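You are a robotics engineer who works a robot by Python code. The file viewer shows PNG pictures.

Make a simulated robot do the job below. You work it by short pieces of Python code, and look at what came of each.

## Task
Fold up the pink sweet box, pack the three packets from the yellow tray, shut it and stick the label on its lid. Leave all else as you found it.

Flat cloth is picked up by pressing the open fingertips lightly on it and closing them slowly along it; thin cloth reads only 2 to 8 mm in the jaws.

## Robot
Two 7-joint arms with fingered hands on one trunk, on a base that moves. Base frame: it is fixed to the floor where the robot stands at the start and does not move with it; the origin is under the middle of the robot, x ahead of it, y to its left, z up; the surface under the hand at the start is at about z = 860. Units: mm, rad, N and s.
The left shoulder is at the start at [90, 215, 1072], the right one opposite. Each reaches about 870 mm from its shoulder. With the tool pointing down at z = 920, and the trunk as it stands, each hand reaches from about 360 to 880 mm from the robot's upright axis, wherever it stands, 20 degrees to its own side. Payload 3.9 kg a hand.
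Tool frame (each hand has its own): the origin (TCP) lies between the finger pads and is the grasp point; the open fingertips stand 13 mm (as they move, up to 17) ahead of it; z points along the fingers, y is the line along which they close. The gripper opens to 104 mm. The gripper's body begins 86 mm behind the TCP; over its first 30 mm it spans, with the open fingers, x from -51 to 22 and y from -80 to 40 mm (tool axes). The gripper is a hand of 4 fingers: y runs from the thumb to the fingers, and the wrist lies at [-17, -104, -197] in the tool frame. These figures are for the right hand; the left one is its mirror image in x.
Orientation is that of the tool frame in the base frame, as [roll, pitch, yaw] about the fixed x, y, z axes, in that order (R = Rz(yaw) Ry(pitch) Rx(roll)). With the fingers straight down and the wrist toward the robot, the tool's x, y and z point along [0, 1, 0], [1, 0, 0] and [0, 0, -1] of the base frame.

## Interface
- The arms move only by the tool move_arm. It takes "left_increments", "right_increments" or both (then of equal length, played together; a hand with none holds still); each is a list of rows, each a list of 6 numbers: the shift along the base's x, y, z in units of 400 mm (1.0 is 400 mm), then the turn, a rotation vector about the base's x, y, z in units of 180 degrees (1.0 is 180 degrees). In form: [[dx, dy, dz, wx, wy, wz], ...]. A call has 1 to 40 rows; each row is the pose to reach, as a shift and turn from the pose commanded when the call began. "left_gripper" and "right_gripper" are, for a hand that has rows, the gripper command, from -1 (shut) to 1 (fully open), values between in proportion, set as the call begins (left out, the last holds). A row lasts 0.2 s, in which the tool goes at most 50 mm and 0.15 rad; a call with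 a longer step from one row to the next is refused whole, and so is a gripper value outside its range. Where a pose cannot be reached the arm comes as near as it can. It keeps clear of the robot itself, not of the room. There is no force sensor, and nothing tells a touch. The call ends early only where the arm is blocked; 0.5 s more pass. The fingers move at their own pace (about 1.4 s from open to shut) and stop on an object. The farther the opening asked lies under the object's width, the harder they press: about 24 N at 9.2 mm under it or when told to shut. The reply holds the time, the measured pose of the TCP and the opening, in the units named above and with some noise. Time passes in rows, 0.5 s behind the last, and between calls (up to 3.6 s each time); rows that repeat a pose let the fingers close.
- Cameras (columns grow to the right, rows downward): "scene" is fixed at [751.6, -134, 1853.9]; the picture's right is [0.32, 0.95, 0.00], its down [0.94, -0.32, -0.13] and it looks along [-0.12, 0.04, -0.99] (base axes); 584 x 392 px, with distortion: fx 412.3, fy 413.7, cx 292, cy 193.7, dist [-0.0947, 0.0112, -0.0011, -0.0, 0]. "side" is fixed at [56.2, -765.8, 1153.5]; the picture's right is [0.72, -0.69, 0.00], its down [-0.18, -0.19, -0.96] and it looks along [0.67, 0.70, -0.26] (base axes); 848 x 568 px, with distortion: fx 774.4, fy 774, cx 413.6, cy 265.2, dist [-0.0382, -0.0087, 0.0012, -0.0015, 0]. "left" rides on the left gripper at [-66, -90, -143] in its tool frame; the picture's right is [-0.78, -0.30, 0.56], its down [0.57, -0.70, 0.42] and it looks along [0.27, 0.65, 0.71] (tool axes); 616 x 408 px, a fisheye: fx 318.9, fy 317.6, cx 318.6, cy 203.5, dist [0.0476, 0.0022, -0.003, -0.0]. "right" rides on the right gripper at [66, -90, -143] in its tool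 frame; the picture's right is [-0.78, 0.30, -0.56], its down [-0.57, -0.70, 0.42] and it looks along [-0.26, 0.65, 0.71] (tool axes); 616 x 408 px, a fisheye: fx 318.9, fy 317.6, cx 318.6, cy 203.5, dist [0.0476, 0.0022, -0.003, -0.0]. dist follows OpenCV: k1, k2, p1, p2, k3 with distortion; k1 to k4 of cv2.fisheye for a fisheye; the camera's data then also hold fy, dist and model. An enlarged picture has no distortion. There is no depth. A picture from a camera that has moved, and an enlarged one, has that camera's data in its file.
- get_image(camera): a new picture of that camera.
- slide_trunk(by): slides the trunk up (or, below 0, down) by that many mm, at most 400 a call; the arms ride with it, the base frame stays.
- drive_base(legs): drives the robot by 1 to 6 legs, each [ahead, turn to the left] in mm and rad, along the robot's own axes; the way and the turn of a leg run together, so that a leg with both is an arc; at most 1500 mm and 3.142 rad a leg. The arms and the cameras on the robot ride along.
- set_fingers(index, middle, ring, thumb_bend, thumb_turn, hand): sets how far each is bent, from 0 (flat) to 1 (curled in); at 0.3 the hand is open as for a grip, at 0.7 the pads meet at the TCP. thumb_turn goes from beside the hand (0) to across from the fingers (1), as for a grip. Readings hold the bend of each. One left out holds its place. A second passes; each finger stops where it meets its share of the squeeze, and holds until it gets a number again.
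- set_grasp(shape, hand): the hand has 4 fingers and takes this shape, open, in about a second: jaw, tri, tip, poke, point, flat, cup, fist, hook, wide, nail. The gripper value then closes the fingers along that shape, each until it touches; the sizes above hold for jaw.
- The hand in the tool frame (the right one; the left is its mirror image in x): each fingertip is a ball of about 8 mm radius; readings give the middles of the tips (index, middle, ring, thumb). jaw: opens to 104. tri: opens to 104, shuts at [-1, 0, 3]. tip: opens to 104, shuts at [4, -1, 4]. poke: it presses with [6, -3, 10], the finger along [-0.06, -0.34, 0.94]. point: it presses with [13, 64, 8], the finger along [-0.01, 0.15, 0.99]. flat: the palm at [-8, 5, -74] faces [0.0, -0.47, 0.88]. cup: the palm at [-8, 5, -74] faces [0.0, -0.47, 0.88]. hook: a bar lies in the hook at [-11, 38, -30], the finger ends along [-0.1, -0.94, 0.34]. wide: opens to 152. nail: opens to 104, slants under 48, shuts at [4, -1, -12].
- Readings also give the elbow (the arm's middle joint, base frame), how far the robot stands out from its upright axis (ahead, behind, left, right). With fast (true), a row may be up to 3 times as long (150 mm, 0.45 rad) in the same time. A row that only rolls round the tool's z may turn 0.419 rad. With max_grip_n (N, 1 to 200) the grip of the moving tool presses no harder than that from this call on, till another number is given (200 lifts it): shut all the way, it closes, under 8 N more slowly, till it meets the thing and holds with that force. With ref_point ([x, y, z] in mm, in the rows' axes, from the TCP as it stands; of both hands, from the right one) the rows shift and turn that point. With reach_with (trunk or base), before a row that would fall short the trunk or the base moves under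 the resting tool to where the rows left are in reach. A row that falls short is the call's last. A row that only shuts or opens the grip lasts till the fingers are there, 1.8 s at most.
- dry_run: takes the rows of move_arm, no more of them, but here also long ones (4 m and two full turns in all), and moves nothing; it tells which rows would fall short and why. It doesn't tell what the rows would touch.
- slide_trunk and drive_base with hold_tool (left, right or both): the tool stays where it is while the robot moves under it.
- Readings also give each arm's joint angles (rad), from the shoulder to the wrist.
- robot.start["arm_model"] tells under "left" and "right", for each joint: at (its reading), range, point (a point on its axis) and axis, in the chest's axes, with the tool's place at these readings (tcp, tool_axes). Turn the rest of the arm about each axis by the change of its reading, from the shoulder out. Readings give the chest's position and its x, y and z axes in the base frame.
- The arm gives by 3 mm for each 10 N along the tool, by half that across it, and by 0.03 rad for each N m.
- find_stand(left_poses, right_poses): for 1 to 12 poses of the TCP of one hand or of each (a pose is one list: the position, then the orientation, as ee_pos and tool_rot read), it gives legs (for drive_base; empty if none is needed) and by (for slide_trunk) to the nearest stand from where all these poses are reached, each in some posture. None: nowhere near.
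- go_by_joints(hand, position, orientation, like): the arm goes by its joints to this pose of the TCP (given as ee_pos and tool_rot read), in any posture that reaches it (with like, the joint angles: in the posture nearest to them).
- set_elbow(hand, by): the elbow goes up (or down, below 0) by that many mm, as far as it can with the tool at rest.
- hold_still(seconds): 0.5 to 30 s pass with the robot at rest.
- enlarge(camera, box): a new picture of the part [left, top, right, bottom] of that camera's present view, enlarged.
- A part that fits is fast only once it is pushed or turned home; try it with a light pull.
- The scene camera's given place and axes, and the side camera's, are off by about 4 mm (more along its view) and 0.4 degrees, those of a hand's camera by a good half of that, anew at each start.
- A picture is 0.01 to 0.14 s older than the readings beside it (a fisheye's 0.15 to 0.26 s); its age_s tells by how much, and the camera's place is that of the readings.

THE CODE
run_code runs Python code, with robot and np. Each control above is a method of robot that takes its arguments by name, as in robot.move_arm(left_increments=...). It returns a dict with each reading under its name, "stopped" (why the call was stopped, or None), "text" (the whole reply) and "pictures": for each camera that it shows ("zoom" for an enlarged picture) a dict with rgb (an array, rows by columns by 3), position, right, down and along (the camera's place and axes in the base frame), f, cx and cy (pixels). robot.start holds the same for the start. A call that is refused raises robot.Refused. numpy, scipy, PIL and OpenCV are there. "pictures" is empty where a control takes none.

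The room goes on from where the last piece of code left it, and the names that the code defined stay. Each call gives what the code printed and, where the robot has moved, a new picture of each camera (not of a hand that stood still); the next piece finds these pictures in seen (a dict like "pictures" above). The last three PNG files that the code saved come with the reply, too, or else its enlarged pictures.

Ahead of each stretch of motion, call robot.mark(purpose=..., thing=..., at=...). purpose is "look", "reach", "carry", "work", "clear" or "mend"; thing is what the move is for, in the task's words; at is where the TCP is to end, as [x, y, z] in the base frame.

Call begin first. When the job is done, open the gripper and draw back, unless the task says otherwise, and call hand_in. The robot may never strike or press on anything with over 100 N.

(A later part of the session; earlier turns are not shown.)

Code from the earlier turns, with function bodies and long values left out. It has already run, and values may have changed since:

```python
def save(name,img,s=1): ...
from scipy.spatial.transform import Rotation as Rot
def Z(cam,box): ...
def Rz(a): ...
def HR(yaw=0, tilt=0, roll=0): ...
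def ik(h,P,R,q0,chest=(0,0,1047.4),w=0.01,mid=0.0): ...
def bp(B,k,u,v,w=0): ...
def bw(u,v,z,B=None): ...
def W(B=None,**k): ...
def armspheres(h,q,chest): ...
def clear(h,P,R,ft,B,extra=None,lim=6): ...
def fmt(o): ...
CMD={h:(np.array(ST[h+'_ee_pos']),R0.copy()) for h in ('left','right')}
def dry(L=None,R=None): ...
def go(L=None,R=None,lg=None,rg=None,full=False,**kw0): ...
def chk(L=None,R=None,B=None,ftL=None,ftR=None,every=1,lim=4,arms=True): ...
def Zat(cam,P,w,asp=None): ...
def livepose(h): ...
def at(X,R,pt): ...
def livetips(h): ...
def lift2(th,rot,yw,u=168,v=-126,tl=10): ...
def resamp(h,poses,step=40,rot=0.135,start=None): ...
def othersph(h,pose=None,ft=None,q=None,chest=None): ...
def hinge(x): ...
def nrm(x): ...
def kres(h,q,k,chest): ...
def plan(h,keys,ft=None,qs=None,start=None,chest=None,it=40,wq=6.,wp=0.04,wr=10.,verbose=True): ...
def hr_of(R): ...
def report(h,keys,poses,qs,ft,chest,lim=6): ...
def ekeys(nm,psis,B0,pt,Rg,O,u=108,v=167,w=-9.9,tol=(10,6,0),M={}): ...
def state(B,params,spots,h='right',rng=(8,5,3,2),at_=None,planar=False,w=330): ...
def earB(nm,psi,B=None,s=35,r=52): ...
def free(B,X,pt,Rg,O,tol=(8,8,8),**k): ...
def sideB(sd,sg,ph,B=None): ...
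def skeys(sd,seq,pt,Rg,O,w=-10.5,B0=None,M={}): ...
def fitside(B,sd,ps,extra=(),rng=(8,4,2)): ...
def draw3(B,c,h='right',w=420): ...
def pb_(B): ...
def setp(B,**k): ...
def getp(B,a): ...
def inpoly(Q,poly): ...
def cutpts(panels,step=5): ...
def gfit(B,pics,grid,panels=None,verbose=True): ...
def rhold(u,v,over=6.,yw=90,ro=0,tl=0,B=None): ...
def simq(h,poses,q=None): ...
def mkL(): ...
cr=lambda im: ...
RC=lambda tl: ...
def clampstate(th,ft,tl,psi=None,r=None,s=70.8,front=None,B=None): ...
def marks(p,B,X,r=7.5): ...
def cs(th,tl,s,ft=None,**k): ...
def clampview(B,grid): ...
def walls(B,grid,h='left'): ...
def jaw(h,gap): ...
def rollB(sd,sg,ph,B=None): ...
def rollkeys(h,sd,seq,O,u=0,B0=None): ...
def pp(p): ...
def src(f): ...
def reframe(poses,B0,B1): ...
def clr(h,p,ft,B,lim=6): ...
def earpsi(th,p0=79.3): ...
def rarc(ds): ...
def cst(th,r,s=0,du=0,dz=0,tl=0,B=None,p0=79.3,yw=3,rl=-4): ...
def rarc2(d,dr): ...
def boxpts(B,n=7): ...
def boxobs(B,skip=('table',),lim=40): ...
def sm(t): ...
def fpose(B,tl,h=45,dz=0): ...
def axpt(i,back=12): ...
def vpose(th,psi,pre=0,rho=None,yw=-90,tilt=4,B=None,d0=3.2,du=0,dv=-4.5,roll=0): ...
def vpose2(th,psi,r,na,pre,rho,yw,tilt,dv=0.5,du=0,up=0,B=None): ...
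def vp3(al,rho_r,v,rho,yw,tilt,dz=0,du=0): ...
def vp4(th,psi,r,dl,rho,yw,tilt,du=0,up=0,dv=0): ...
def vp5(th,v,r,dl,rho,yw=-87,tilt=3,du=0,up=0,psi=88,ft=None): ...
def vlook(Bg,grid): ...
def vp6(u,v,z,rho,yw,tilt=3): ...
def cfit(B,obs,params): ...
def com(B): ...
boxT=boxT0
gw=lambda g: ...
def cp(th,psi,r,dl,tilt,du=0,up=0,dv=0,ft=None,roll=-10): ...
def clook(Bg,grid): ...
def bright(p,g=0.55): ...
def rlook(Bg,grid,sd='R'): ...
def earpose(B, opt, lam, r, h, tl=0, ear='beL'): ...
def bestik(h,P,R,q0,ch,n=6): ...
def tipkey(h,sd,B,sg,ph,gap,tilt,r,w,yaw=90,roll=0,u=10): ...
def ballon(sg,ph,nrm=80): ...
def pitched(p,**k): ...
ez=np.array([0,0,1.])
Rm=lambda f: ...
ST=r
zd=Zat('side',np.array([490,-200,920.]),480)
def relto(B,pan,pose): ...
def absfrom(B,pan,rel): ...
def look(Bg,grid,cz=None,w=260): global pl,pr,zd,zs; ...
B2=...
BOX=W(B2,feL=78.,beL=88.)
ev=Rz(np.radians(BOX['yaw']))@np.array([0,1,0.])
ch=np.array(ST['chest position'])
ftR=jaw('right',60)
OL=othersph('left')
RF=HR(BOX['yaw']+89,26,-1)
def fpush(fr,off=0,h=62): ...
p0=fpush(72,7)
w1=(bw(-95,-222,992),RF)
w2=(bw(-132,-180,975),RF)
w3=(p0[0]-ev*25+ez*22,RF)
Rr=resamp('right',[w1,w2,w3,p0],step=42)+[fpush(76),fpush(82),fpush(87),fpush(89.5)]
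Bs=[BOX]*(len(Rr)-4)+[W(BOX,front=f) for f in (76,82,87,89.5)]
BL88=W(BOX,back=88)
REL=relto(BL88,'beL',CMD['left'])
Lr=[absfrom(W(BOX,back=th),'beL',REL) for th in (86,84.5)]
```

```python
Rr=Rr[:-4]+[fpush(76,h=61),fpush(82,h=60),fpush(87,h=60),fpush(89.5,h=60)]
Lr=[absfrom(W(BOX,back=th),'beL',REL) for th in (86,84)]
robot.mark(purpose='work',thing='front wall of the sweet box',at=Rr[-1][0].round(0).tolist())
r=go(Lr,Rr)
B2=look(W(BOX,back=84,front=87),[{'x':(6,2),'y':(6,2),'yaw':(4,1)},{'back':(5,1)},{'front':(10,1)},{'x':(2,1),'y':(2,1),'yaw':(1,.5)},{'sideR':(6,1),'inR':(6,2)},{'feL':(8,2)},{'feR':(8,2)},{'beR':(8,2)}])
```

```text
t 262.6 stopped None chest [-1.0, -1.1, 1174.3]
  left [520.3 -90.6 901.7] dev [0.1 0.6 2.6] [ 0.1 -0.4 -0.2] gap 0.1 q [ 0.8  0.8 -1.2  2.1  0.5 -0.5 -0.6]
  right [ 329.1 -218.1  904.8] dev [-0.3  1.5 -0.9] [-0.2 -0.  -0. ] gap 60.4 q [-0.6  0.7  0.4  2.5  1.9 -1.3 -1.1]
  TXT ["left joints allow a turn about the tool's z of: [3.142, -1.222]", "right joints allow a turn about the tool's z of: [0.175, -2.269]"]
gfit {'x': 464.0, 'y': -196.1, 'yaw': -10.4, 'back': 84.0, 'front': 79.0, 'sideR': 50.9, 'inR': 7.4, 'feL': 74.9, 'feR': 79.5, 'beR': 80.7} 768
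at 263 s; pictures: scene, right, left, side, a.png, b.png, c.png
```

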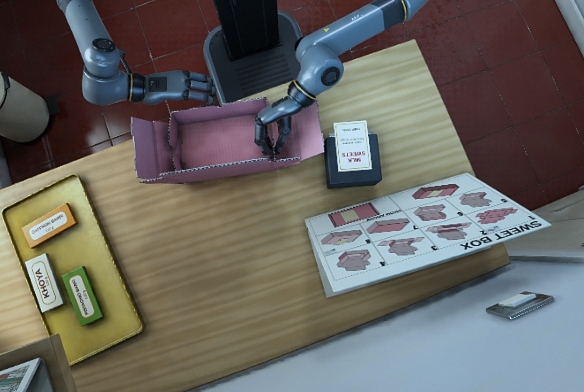

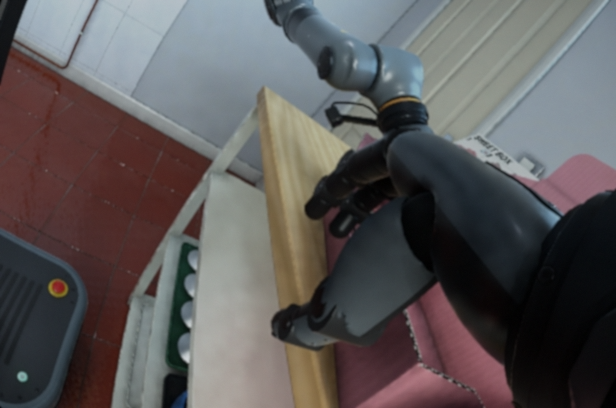

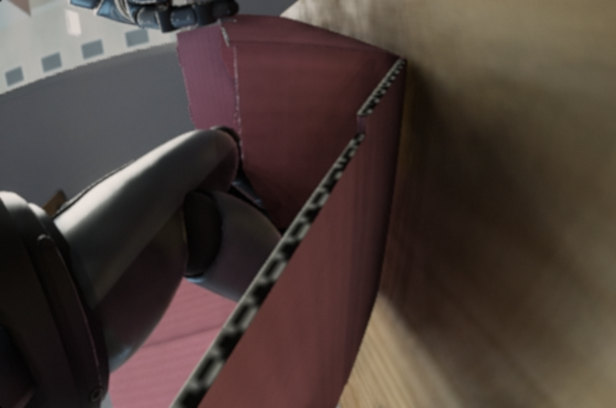

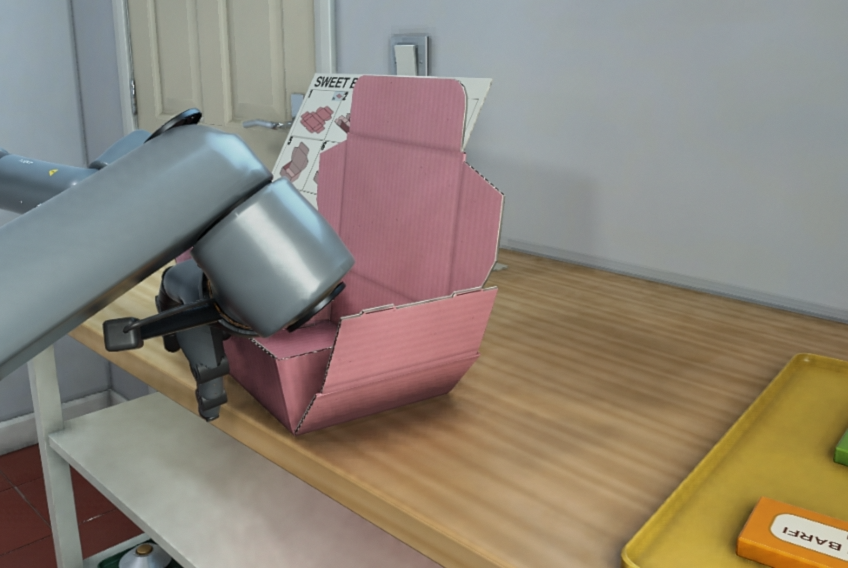

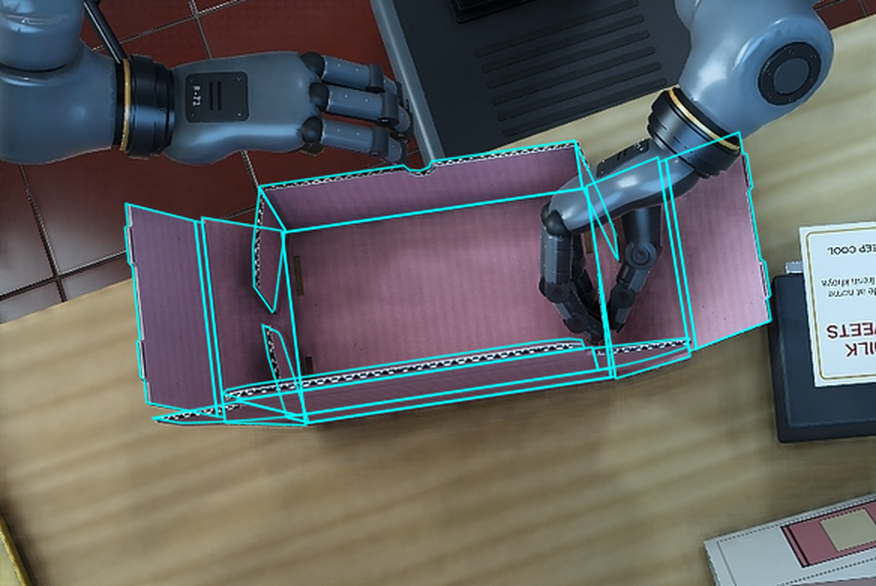

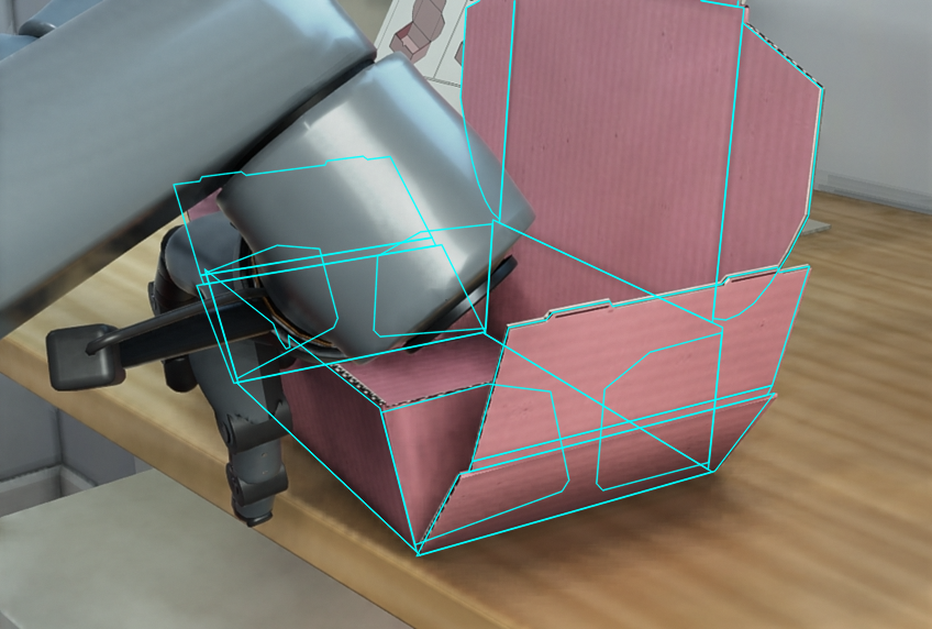

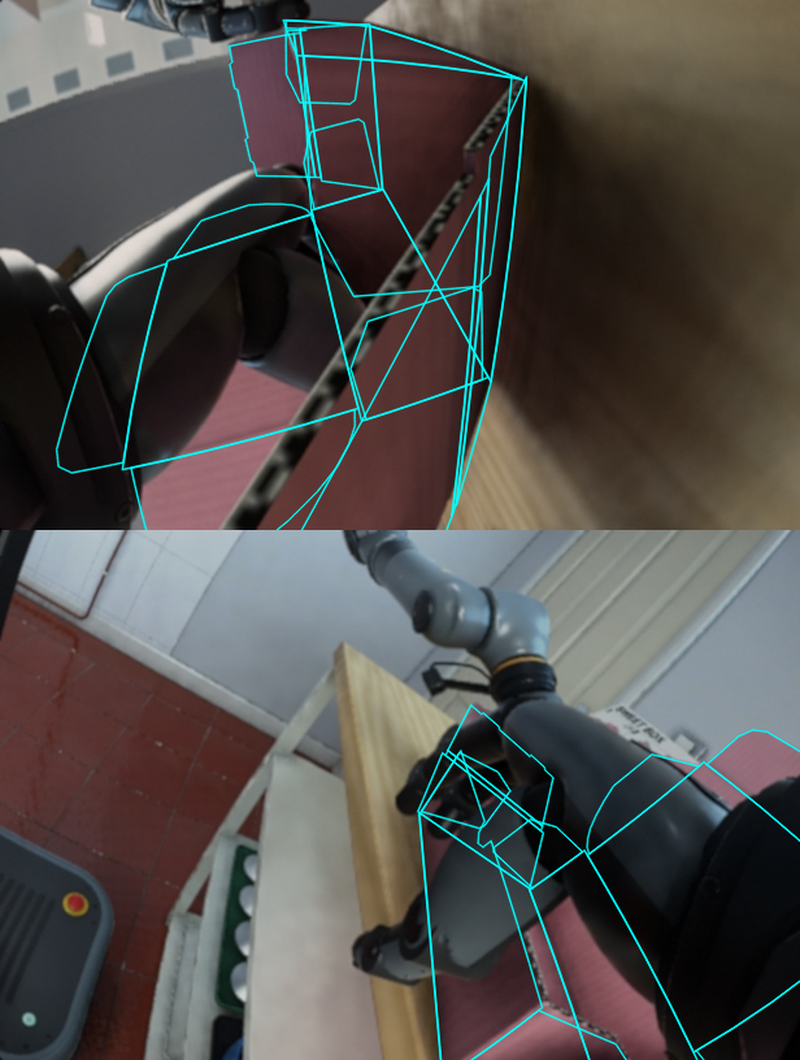

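```python
P,R=livepose('right'); XR=[P+R@t for t in livetips('right')]
z1=Zat('scene',XR[2],70); z2=Zat('scene',np.array([470,-200,915.]),200); zl=Z('left',[120,0,420,200])
B3=gfit(B2,[z2,zd,zl],[{'x':(2,.5),'y':(2,1),'yaw':(1,.5)},{'front':(4,.5)},{'feR':(6,2)},{'sideR':(3,1),'inR':(4,1)}])
T=boxT(B3)['front']; print(((np.array(XR)-T[1])@T[0]+[74,0,0]).round(1))
save('a.png',marks(z1,B3,XR),1.5); save('b.png',marks(bright(zl),B3,XR),1.3)
```

```text
gfit {'x': 464.6, 'y': -196.1, 'yaw': -10.2, 'front': 78.8, 'feR': 81.1, 'sideR': 51.5, 'inR': 8.4} 675
[[-68.3 -10.6 -50.7]
 [-65.  -12.8 -29.2]
 [-63.9 -17.1  -7.9]
 [-36.3 -81.  -52.4]]
at 263 s; pictures: scene, side, a.png, b.png
```

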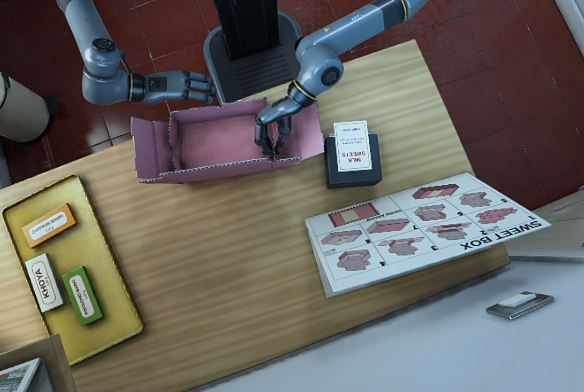

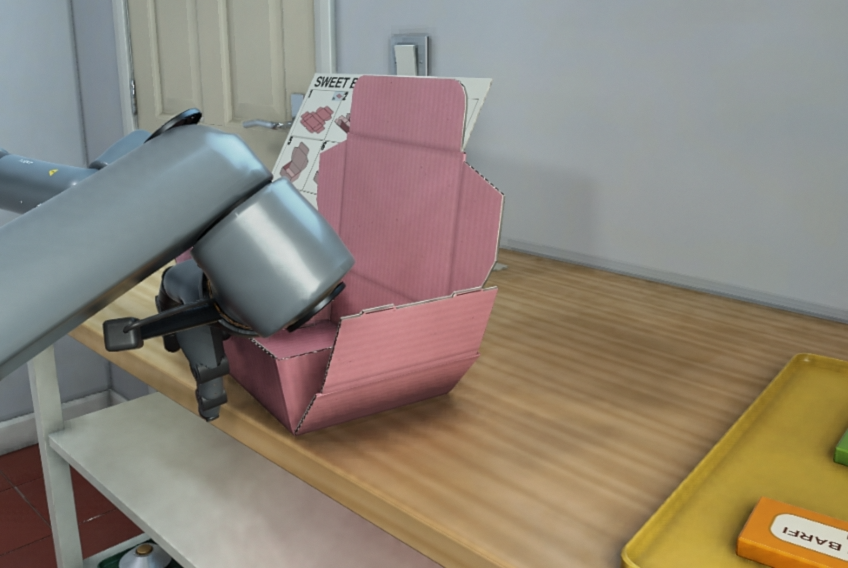

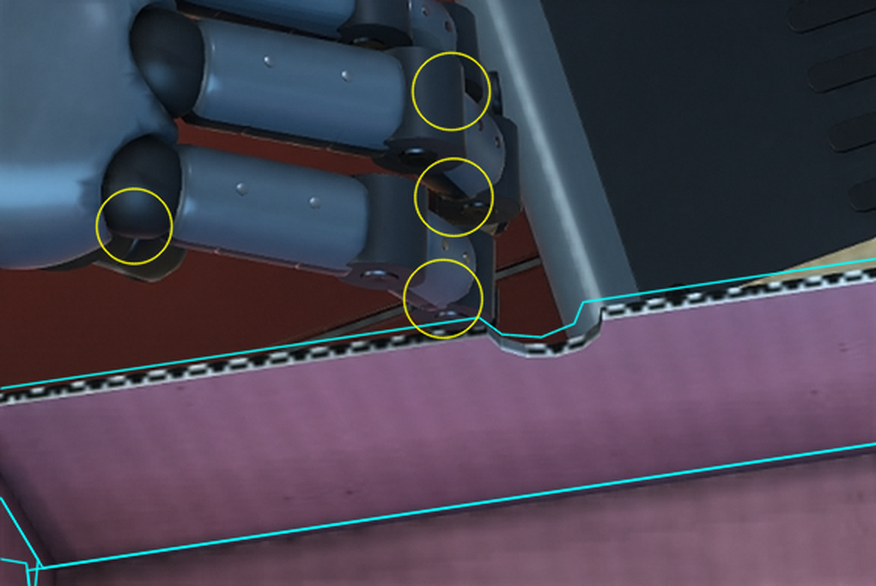

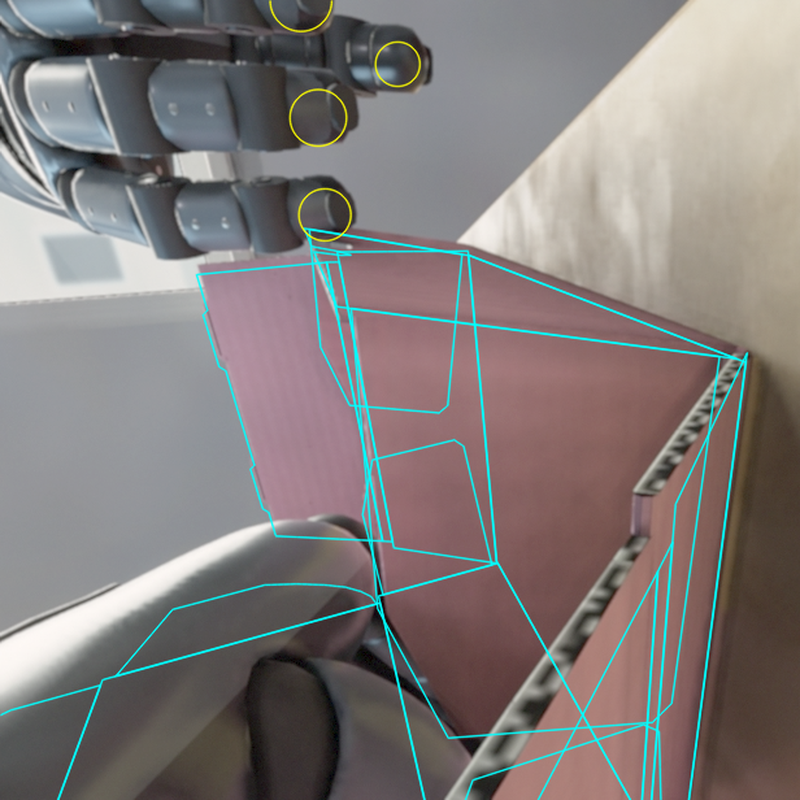

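```python
BOX=B3
PR,RR=CMD['right']; T=boxT(BOX)['front']; c0=(XR[2]-T[1])@T[0]
def fball(fr,h,dw,dn=0):
    X=bp(W(BOX,front=fr),'front',-(74+h),c0[1],c0[2]+dw)
    return (PR+X-XR[2]-ez*dn,RR)
f0=BOX['front']
Rr=[fball(f0,68.5,0.1),fball(f0,72,1.2),fball(f0,73.9,2.9),fball(f0+.5,73.9,2.9,2.2),fball(f0+4,73.9,2.9,2.6),fball(f0+7.5,73.9,2.9,2.6),fball(f0+9.3,73.9,2.9,2.6)]
print([ (p[0]-PR).round(1) for p in Rr])
if dry(None,Rr):
    r=go(None,Rr)
    P,R=livepose('right'); XR=[P+R@t for t in livetips('right')]
    B2=look(W(BOX,front=87),[{'x':(4,1),'y':(4,1),'yaw':(3,1)},{'front':(10,1)},{'back':(3,1)},{'x':(1,.5),'y':(1,.5),'yaw':(1,.5)},{'sideR':(6,1),'inR':(4,2)},{'feR':(8,2)},{'beR':(8,2)}])
    z1=Zat('scene',XR[2],70); zl=Z('left',[120,0,420,200])
    T=boxT(B2)['front']; print(((np.array(XR)-T[1])@T[0]+[74,0,0]).round(1))
    save('b.png',marks(z1,B2,XR),1.3); save('c.png',marks(bright(zl),B2,XR),1.2)
```

```text
[array([-0.8,  0.1,  4.6]), array([-0.4,  0.1,  8.2]), array([ 0.9, -0.2, 10.4]), array([ 1.5, -0.3,  8.4]), array([ 5.8, -1. ,  9. ]), array([10.2, -1.8,  9.7]), array([12.5, -2.2, 10. ])]
DRY ['every row is in reach']
t 264.4 stopped None chest [-1.2, -1.0, 1174.3]
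  left [520.3 -90.5 901.6] dev [0.1 0.7 2.5] [ 0.1 -0.4 -0.2] gap 0.1 q [ 0.8  0.8 -1.2  2.1  0.5 -0.5 -0.6]
  right [ 340.3 -221.5  915.6] dev [-1.6  0.3 -0. ] [-0.3 -0.1  0. ] gap 60.4 q [-0.5  0.8  0.4  2.4  1.9 -1.3 -1. ]
  TXT ["right joints allow a turn about the tool's z of: [0.175, -2.443]"]
gfit {'x': 464.5, 'y': -197.3, 'yaw': -9.8, 'front': 88.9, 'back': 84.0, 'sideR': 50.7, 'inR': 10.0, 'feR': 83.8, 'beR': 82.3} 786
[[-68.7  -8.7 -49.7]
 [-69.3 -11.2 -28.9]
 [-72.9 -14.5  -7. ]
 [-36.8 -79.1 -46.2]]
at 264 s; pictures: scene, right, side, a.png, b.png, c.png
```

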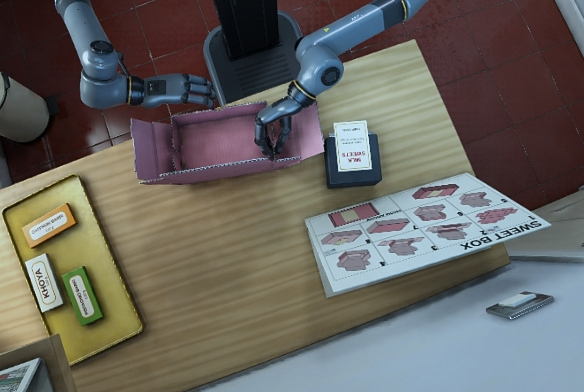

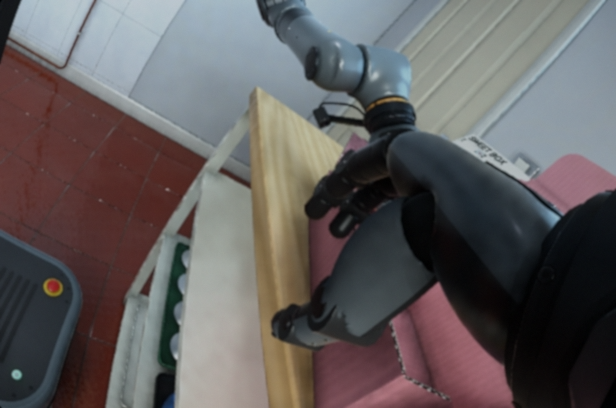

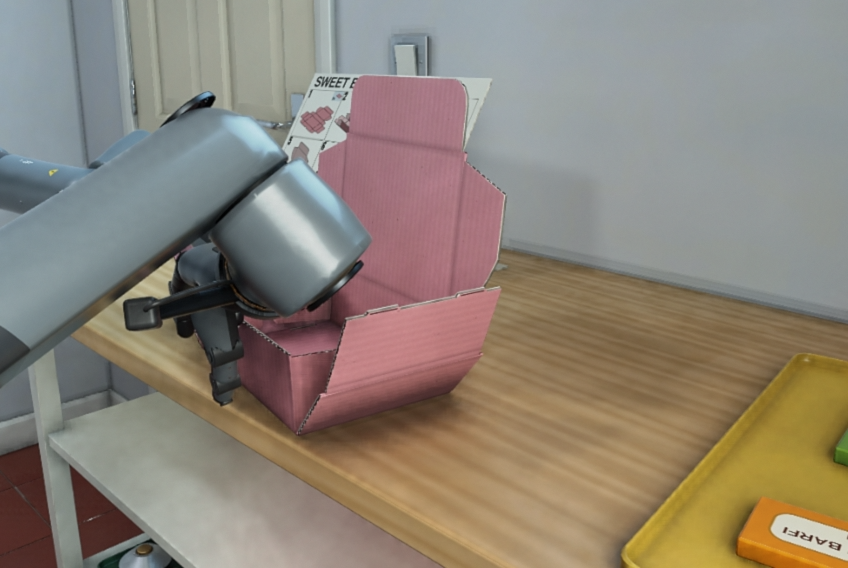

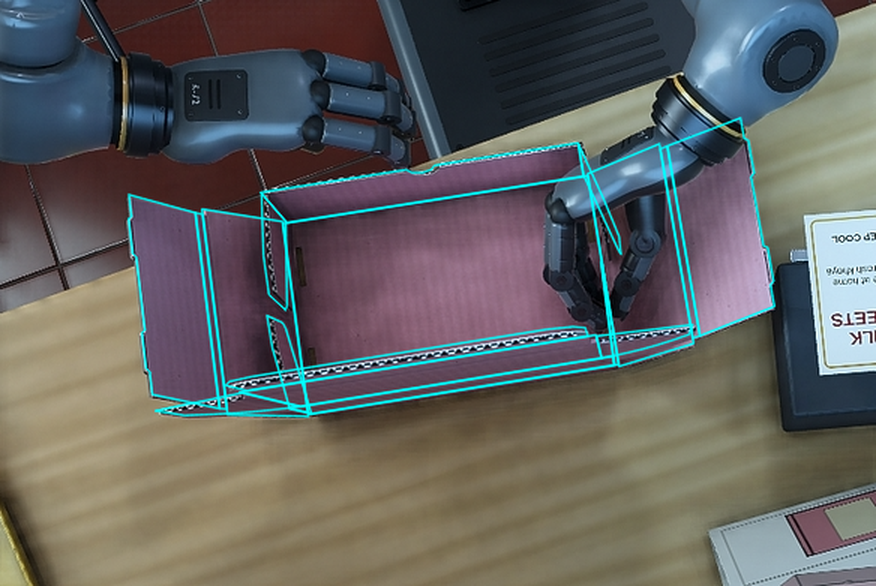

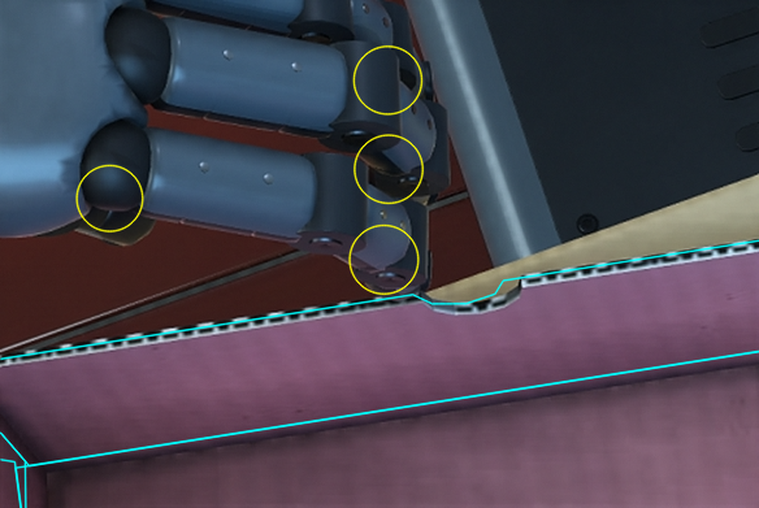

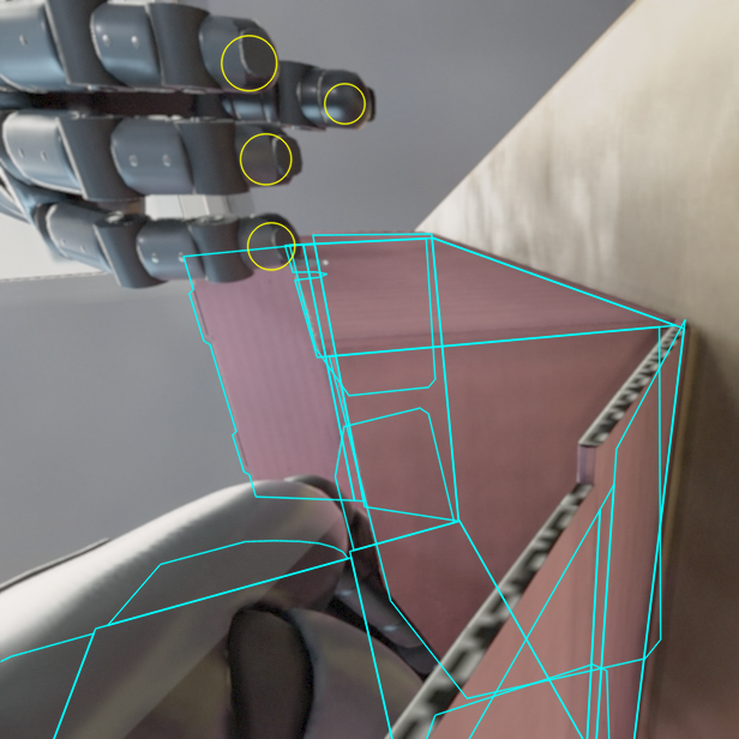

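```python
BOX=W(B2,beL=92.,feL=80.,sideL=38.)
REL=relto(BOX,'beL',CMD['left'])
def Lpose(th,ex=0,dz=0):
    P,R=absfrom(W(BOX,back=th),'beL',REL)
    evb=Rz(np.radians(BOX['yaw']))@np.array([0,1,0.])
    return (P+ez*dz,Rot.from_rotvec(-evb*np.radians(ex)).as_matrix()@R)
for th,ex in ((88,0),(89,0),(90,0),(89.5,1),(89.5,2),(90,2)):
    p=Lpose(th,ex); s=''
    for fe in (76,80,86):
        o=clear('left',p[0]+ez*2.3,p[1],livetips('left'),W(BOX,back=th,feL=fe),None,8)[0]
        s+=' | '+str({k[0]+'/'+k[1]:round(v,1) for k,v in o.items() if k[1]!='beL'})
    print(th,ex,hr_of(p[1]),s)
```

```text
88 0 [-110.   -1.   57.]  | {'palm/feL': np.float64(-0.3)} | {'palm/feL': np.float64(-1.4)} | {'index/feL': np.float64(5.3), 'palm/feL': np.float64(-2.8)}
89 0 [-110.   -1.   58.]  | {'thumb/feL': np.float64(7.2), 'palm/feL': np.float64(-2.2)} | {'index/feL': np.float64(7.6), 'palm/feL': np.float64(-3.4)} | {'index/feL': np.float64(4.7), 'palm/feL': np.float64(-4.8)}
90 0 [-110.   -1.   59.]  | {'thumb/feL': np.float64(6.3), 'palm/feL': np.float64(-4.0)} | {'index/feL': np.float64(7.2), 'palm/feL': np.float64(-5.2)} | {'index/feL': np.float64(4.4), 'palm/feL': np.float64(-6.8)}
89.5 1 [-110.   -1.   59.]  | {'thumb/feL': np.float64(6.4), 'palm/feL': np.float64(-4.2)} | {'index/feL': np.float64(7.2), 'palm/feL': np.float64(-5.5)} | {'index/feL': np.float64(4.4), 'palm/feL': np.float64(-7.1)}
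89.5 2 [-110.   -1.   60.]  | {'thumb/feL': np.float64(6.1), 'palm/feL': np.float64(-5.3), 'wrist/inL': np.float64(7.3)} | {'index/feL': np.float64(7.1), 'palm/feL': np.float64(-6.6), 'wrist/inL': np.float64(7.3)} | {'index/feL': np.float64(4.4), 'palm/feL': np.float64(-8.4), 'wrist/inL': np.float64(7.3)}
90 2 [-110.   -1.   61.]  | {'palm/front': np.float64(7.2), 'thumb/feL': np.float64(5.7), 'palm/feL': np.float64(-6.1), 'wrist/inL': np.float64(6.4)} | {'palm/front': np.float64(7.2), 'index/feL': np.float64(7.0), 'palm/feL': np.float64(-7.4), 'wrist/inL': np.float64(6.4)} | {'palm/front': np.float64(7.2), 'index/feL': np.float64(4.3), 'palm/feL': np.float64(-9.3), 'wrist/inL': np.float64(6.4)}
at 264 s; pictures: scene, side
```

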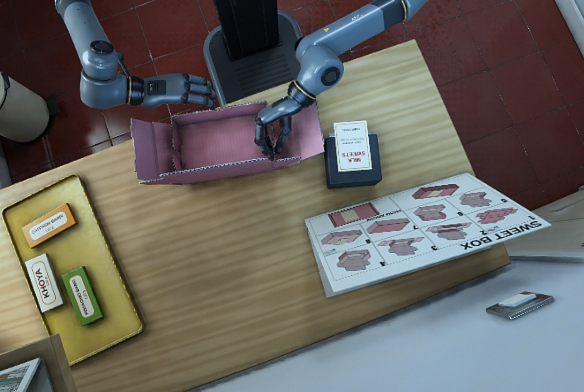

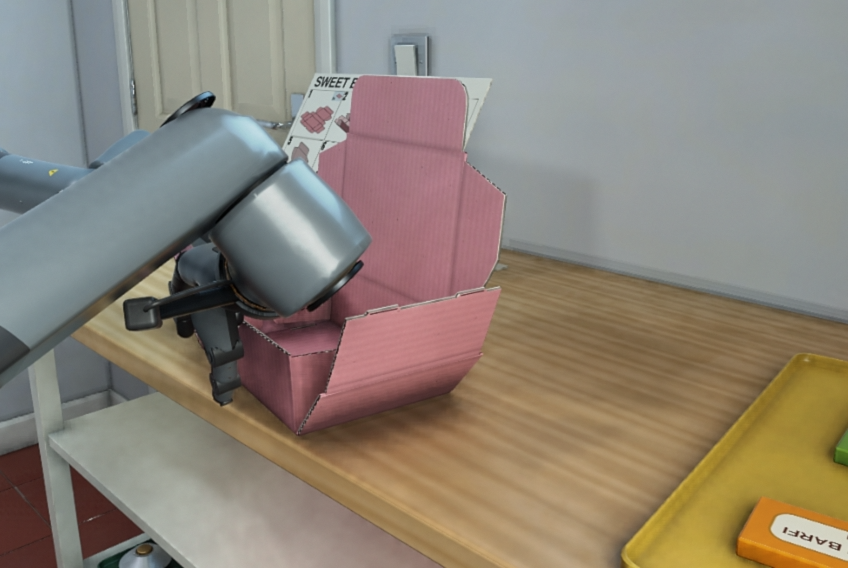

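```python
Lr=[Lpose(86.5),Lpose(88.5),Lpose(89.7,.5)]
robot.mark(purpose='work',thing='back and front wall of the sweet box',at=Lr[-1][0].round(0).tolist())
r=go(Lr,None,full=True)
B2=look(W(BOX,back=88.5),[{'x':(2,1),'y':(2,1),'yaw':(1,.5)},{'front':(4,1)},{'back':(4,.5)},{'sideR':(4,1),'inR':(4,2)},{'feL':(8,2)}])
zl=Z('left',[100,0,430,330]); save('c.png',bright(zl)['rgb'],1.2)
```

```text
t 265.5 stopped None chest [-0.9, -1.0, 1174.4]
  left [515.2 -90.9 898.7] dev [-1.5 -0.3  3.5] [-0.   0.7  0. ] gap 0.1 q [ 0.7  0.8 -1.2  2.1  0.3 -0.5 -0.6]
     wide [0.7, 0.71, 0.71, 0.7, 1.0] [[-7.2, 5.9, 4.4], [11.0, 4.8, 4.1], [29.5, 2.8, -0.4], [-0.7, -7.3, 2.8]] [262.2, 379.6, 1013.6]
  right [ 342.6 -221.2  916.5] dev [0.7 0.6 0.9] [-0.2 -0.2  0.1] gap 60.4 q [-0.5  0.8  0.4  2.4  1.9 -1.3 -1. ]
     jaw [0.47, 0.47, 0.47, 0.46, 1.0] [[10.1, 37.7, 4.3], [-10.8, 38.4, 4.7], [-33.4, 36.7, 0.0], [-0.3, -40.0, 3.3]] [-36.7, -422.6, 991.5]
  TXT ["left joints allow a turn about the tool's z of: [2.967, -1.047]"]
gfit {'x': 465.5, 'y': -197.3, 'yaw': -9.2, 'front': 88.7, 'back': 87.9, 'sideR': 51.2, 'inR': 8.8, 'feL': 82.3} 759
at 265 s; pictures: scene, left, side, a.png, b.png, c.png
```

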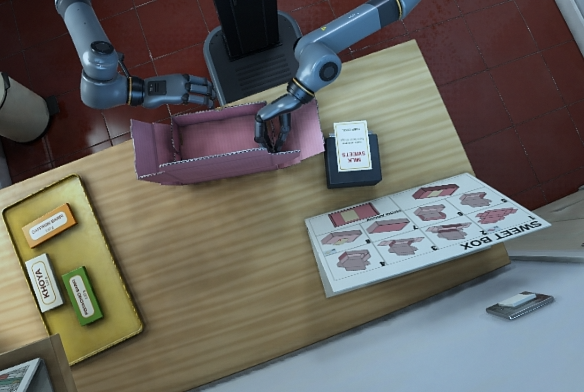

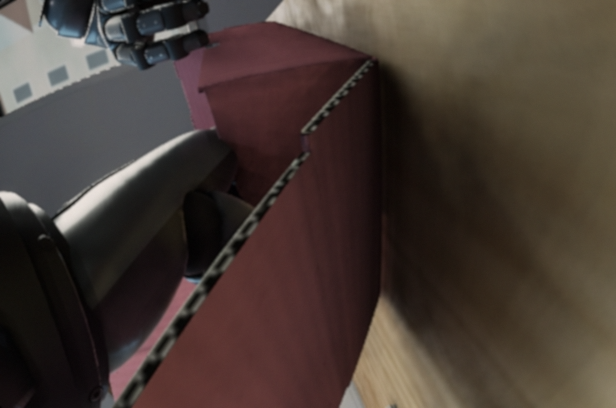

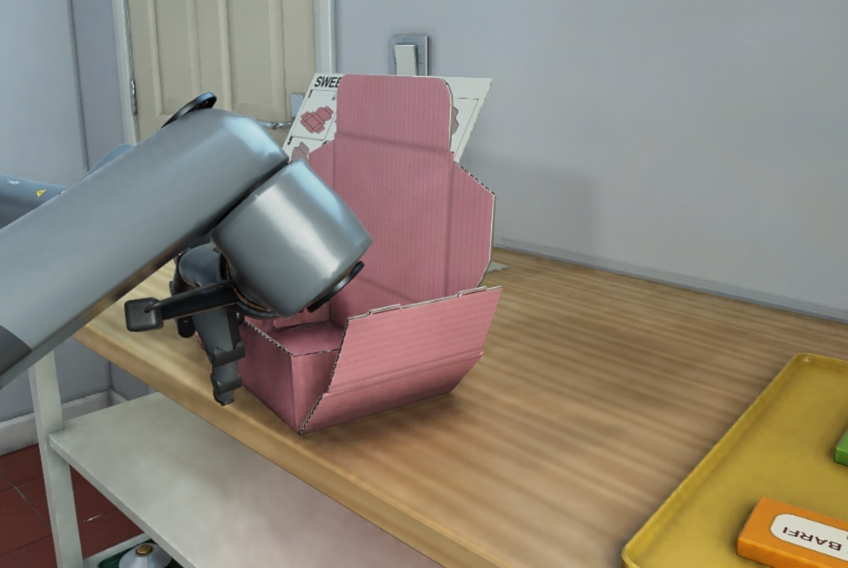

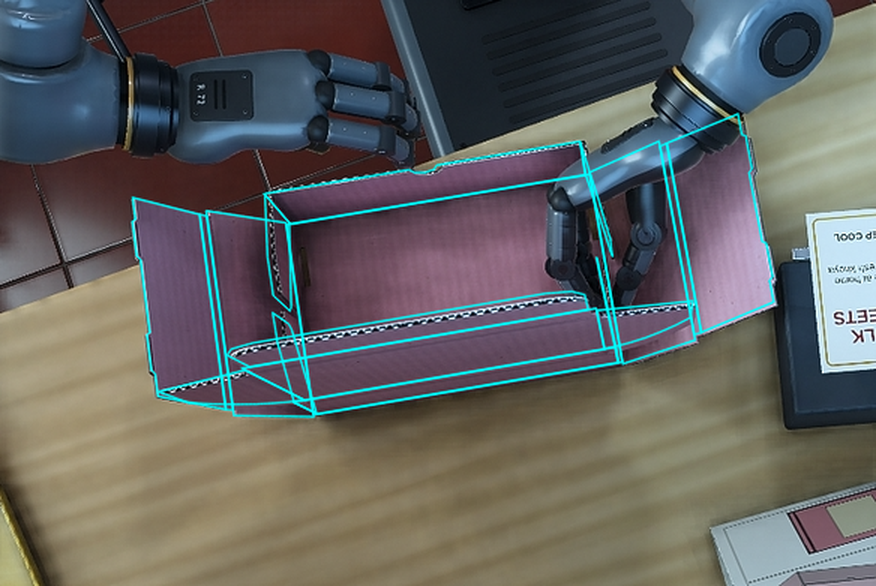

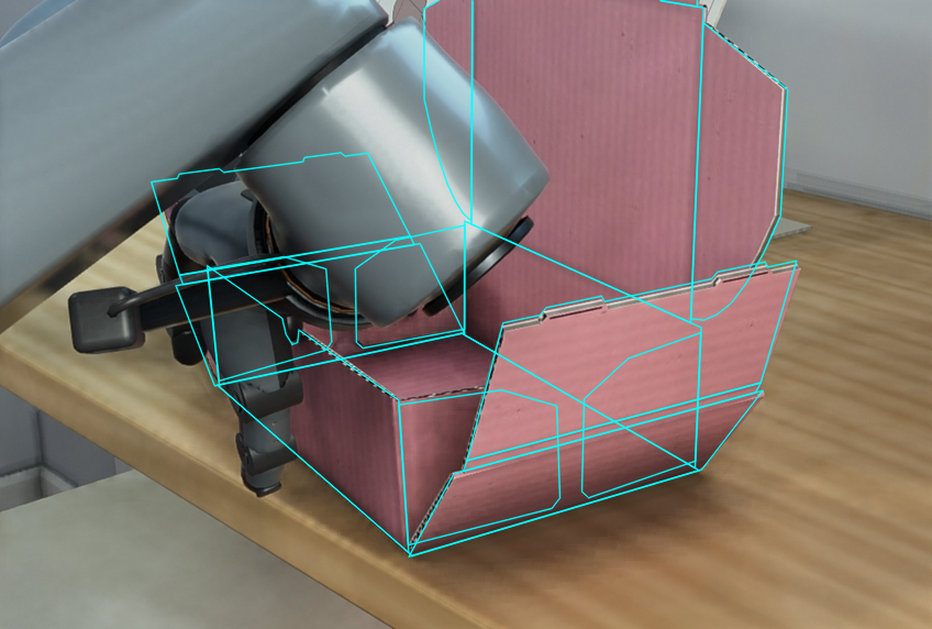

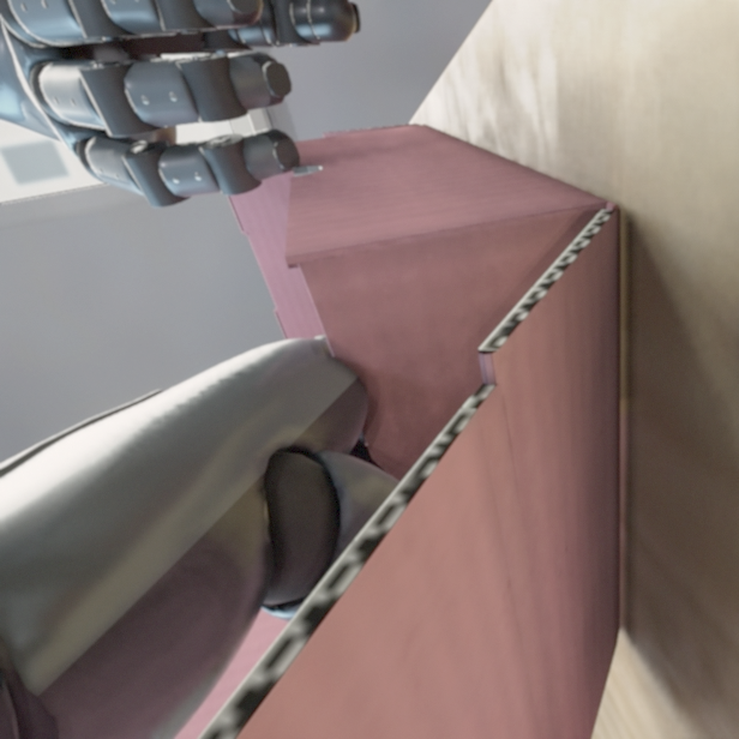

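```python
BOX=B2
ev=Rz(np.radians(BOX['yaw']))@np.array([0,1,0.]); eu=Rz(np.radians(BOX['yaw']))@np.array([1,0,0.])
PR,RR=CMD['right']
sg0,ph0=BOX['sideR'],BOX['rimR']+BOX['inR']
(Ph,Rh),Bk,ft=tipkey('right','R',BOX,sg0,ph0,60,25,*ballon(sg0,ph0))
hov=(Ph+ez*10,Rh); print(hov[0])
Rr=[(PR-eu*4+ez*3,RR),(PR-eu*12+ez*16-ev*8,RR)]
Rr+=resamp('right',[(bw(-128,-130,975),RR),(bw(-112,-205,996),Rh),(bw(-70,-226,996),Rh),hov],start=Rr[-1],step=42)
chk(None,Rr,BOX,lim=14)
print(dry(None,Rr))
```

```text
[ 428.4 -422.1  986.2]
0  |L palm/feL:-8 indextip/beL:-5 ringtip/beL:-4 middletip/beL:-4 index/beL:-4 thumbtip/beL:-2 ring/beL:-1 middle/beL:-1 thumb/beL:2 index/feL:6 wrist/inL:7 thumb/sideL:9 palm/front:9 thumb/feL:10 thumbtip/sideL:13 cam/inL:13 thumb/rimL:13 |R ringtip/front:3 ring/front:6 
1  |L palm/feL:-8 indextip/beL:-5 ringtip/beL:-4 middletip/beL:-4 index/beL:-4 thumbtip/beL:-2 ring/beL:-1 middle/beL:-1 thumb/beL:2 index/feL:6 wrist/inL:7 thumb/sideL:9 palm/front:9 thumb/feL:10 thumbtip/sideL:13 cam/inL:13 thumb/rimL:13 |R  
2  |L palm/feL:-8 indextip/beL:-5 ringtip/beL:-4 middletip/beL:-4 index/beL:-4 thumbtip/beL:-2 ring/beL:-1 middle/beL:-1 thumb/beL:2 index/feL:6 wrist/inL:7 thumb/sideL:9 palm/front:9 thumb/feL:10 thumbtip/sideL:13 cam/inL:13 thumb/rimL:13 |R  
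3  |L palm/feL:-8 indextip/beL:-5 ringtip/beL:-4 middletip/beL:-4 index/beL:-4 thumbtip/beL:-2 ring/beL:-1 middle/beL:-1 thumb/beL:2 index/feL:6 wrist/inL:7 thumb/sideL:9 palm/front:9 thumb/feL:10 thumbtip/sideL:13 cam/inL:13 thumb/rimL:13 |R  
4  |L palm/feL:-8 indextip/beL:-5 ringtip/beL:-4 middletip/beL:-4 index/beL:-4 thumbtip/beL:-2 ring/beL:-1 middle/beL:-1 thumb/beL:2 index/feL:6 wrist/inL:7 thumb/sideL:9 palm/front:9 thumb/feL:10 thumbtip/sideL:13 cam/inL:13 thumb/rimL:13 |R  
5  |L palm/feL:-8 indextip/beL:-5 ringtip/beL:-4 middletip/beL:-4 index/beL:-4 thumbtip/beL:-2 ring/beL:-1 middle/beL:-1 thumb/beL:2 index/feL:6 wrist/inL:7 thumb/sideL:9 palm/front:9 thumb/feL:10 thumbtip/sideL:13 cam/inL:13 thumb/rimL:13 |R  
6  |L palm/feL:-8 indextip/beL:-5 ringtip/beL:-4 middletip/beL:-4 index/beL:-4 thumbtip/beL:-2 ring/beL:-1 middle/beL:-1 thumb/beL:2 index/feL:6 wrist/inL:7 thumb/sideL:9 palm/front:9 thumb/feL:10 thumbtip/sideL:13 cam/inL:13 thumb/rimL:13 |R  
7  |L palm/feL:-8 indextip/beL:-5 ringtip/beL:-4 middletip/beL:-4 index/beL:-4 thumbtip/beL:-2 ring/beL:-1 middle/beL:-1 thumb/beL:2 index/feL:6 wrist/inL:7 thumb/sideL:9 palm/front:9 thumb/feL:10 thumbtip/sideL:13 cam/inL:13 thumb/rimL:13 |R middletip/inR:10 indextip/inR:11 
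8  |L palm/feL:-8 indextip/beL:-5 ringtip/beL:-4 middletip/beL:-4 index/beL:-4 thumbtip/beL:-2 ring/beL:-1 middle/beL:-1 thumb/beL:2 index/feL:6 wrist/inL:7 thumb/sideL:9 palm/front:9 thumb/feL:10 thumbtip/sideL:13 cam/inL:13 thumb/rimL:13 |R middletip/inR:8 indextip/inR:8 ringtip/inR:9 middle/inR:13 index/inR:13 
q end [ 0.7  0.7 -1.2  2.1  0.3 -0.5 -0.6] [-0.   1.1  0.5  1.6  2.1 -1.8 -1.2]
DRY ['every row is in reach']
True
at 265 s; pictures: scene, side
```

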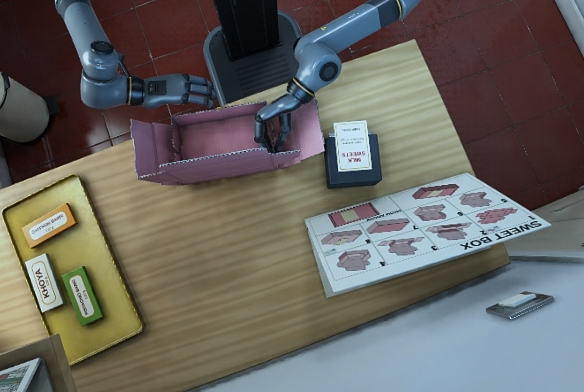

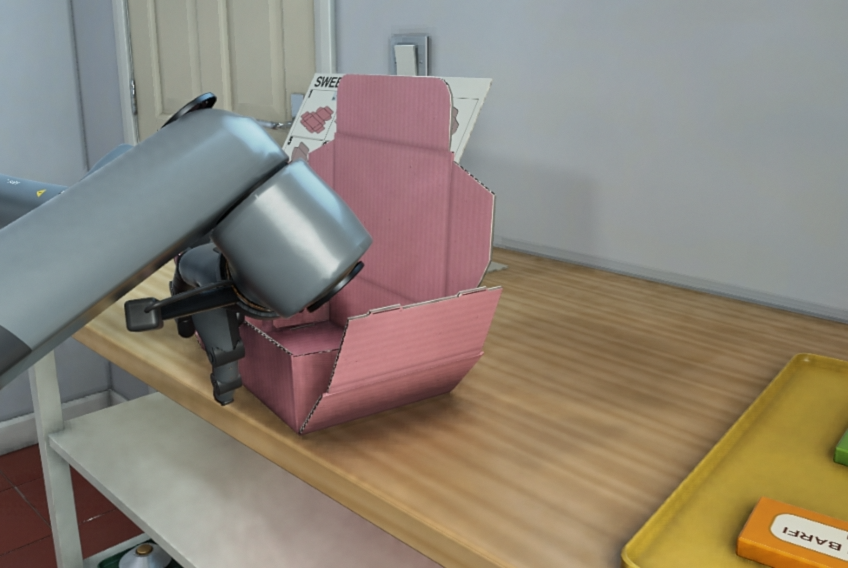

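```python
robot.mark(purpose='reach',thing='right side panel of the sweet box',at=hov[0].round(0).tolist())
r=go(None,Rr)
B2=look(BOX,[{'x':(2,1),'y':(2,1),'yaw':(1,.5)},{'front':(12,1)},{'back':(3,.5)},{'sideR':(4,1),'inR':(4,1)},{'feR':(6,2)},{'beR':(6,2)}])
P,R=livepose('right'); XR=[P+R@t for t in livetips('right')]
zr=Zat('right',XR[1],190); zl=Zat('left',XR[1],110); z1=Zat('scene',XR[1],90); zsd=Zat('side',XR[1],200)
save('b.png',np.hstack([marks(bright(zr),B2,XR),marks(bright(zl),B2,XR)]),1.1); save('c.png',marks(zsd,B2,XR),1.0)
```

```text
t 267.8 stopped None chest [-0.9, -1.1, 1174.8]
  left [516.  -90.6 899.2] dev [-0.7  0.   4. ] [-0.   0.7  0. ] gap 0.1 q [ 0.7  0.8 -1.2  2.1  0.3 -0.5 -0.6]
  right [ 429.7 -420.1  985.3] dev [ 1.3  2.  -0.9] [ 0.  -0.1  0.2] gap 60.4 q [-0.   1.1  0.5  1.6  2.2 -1.8 -1.2]
  TXT ["right joints allow a turn about the tool's z of: [4.712, -1.745]"]
gfit {'x': 464.3, 'y': -195.4, 'yaw': -10.0, 'front': 89.7, 'back': 86.9, 'sideR': 50.3, 'inR': 8.8, 'feR': 82.2, 'beR': 86.3} 823
at 268 s; pictures: scene, right, side, a.png, b.png, c.png
```

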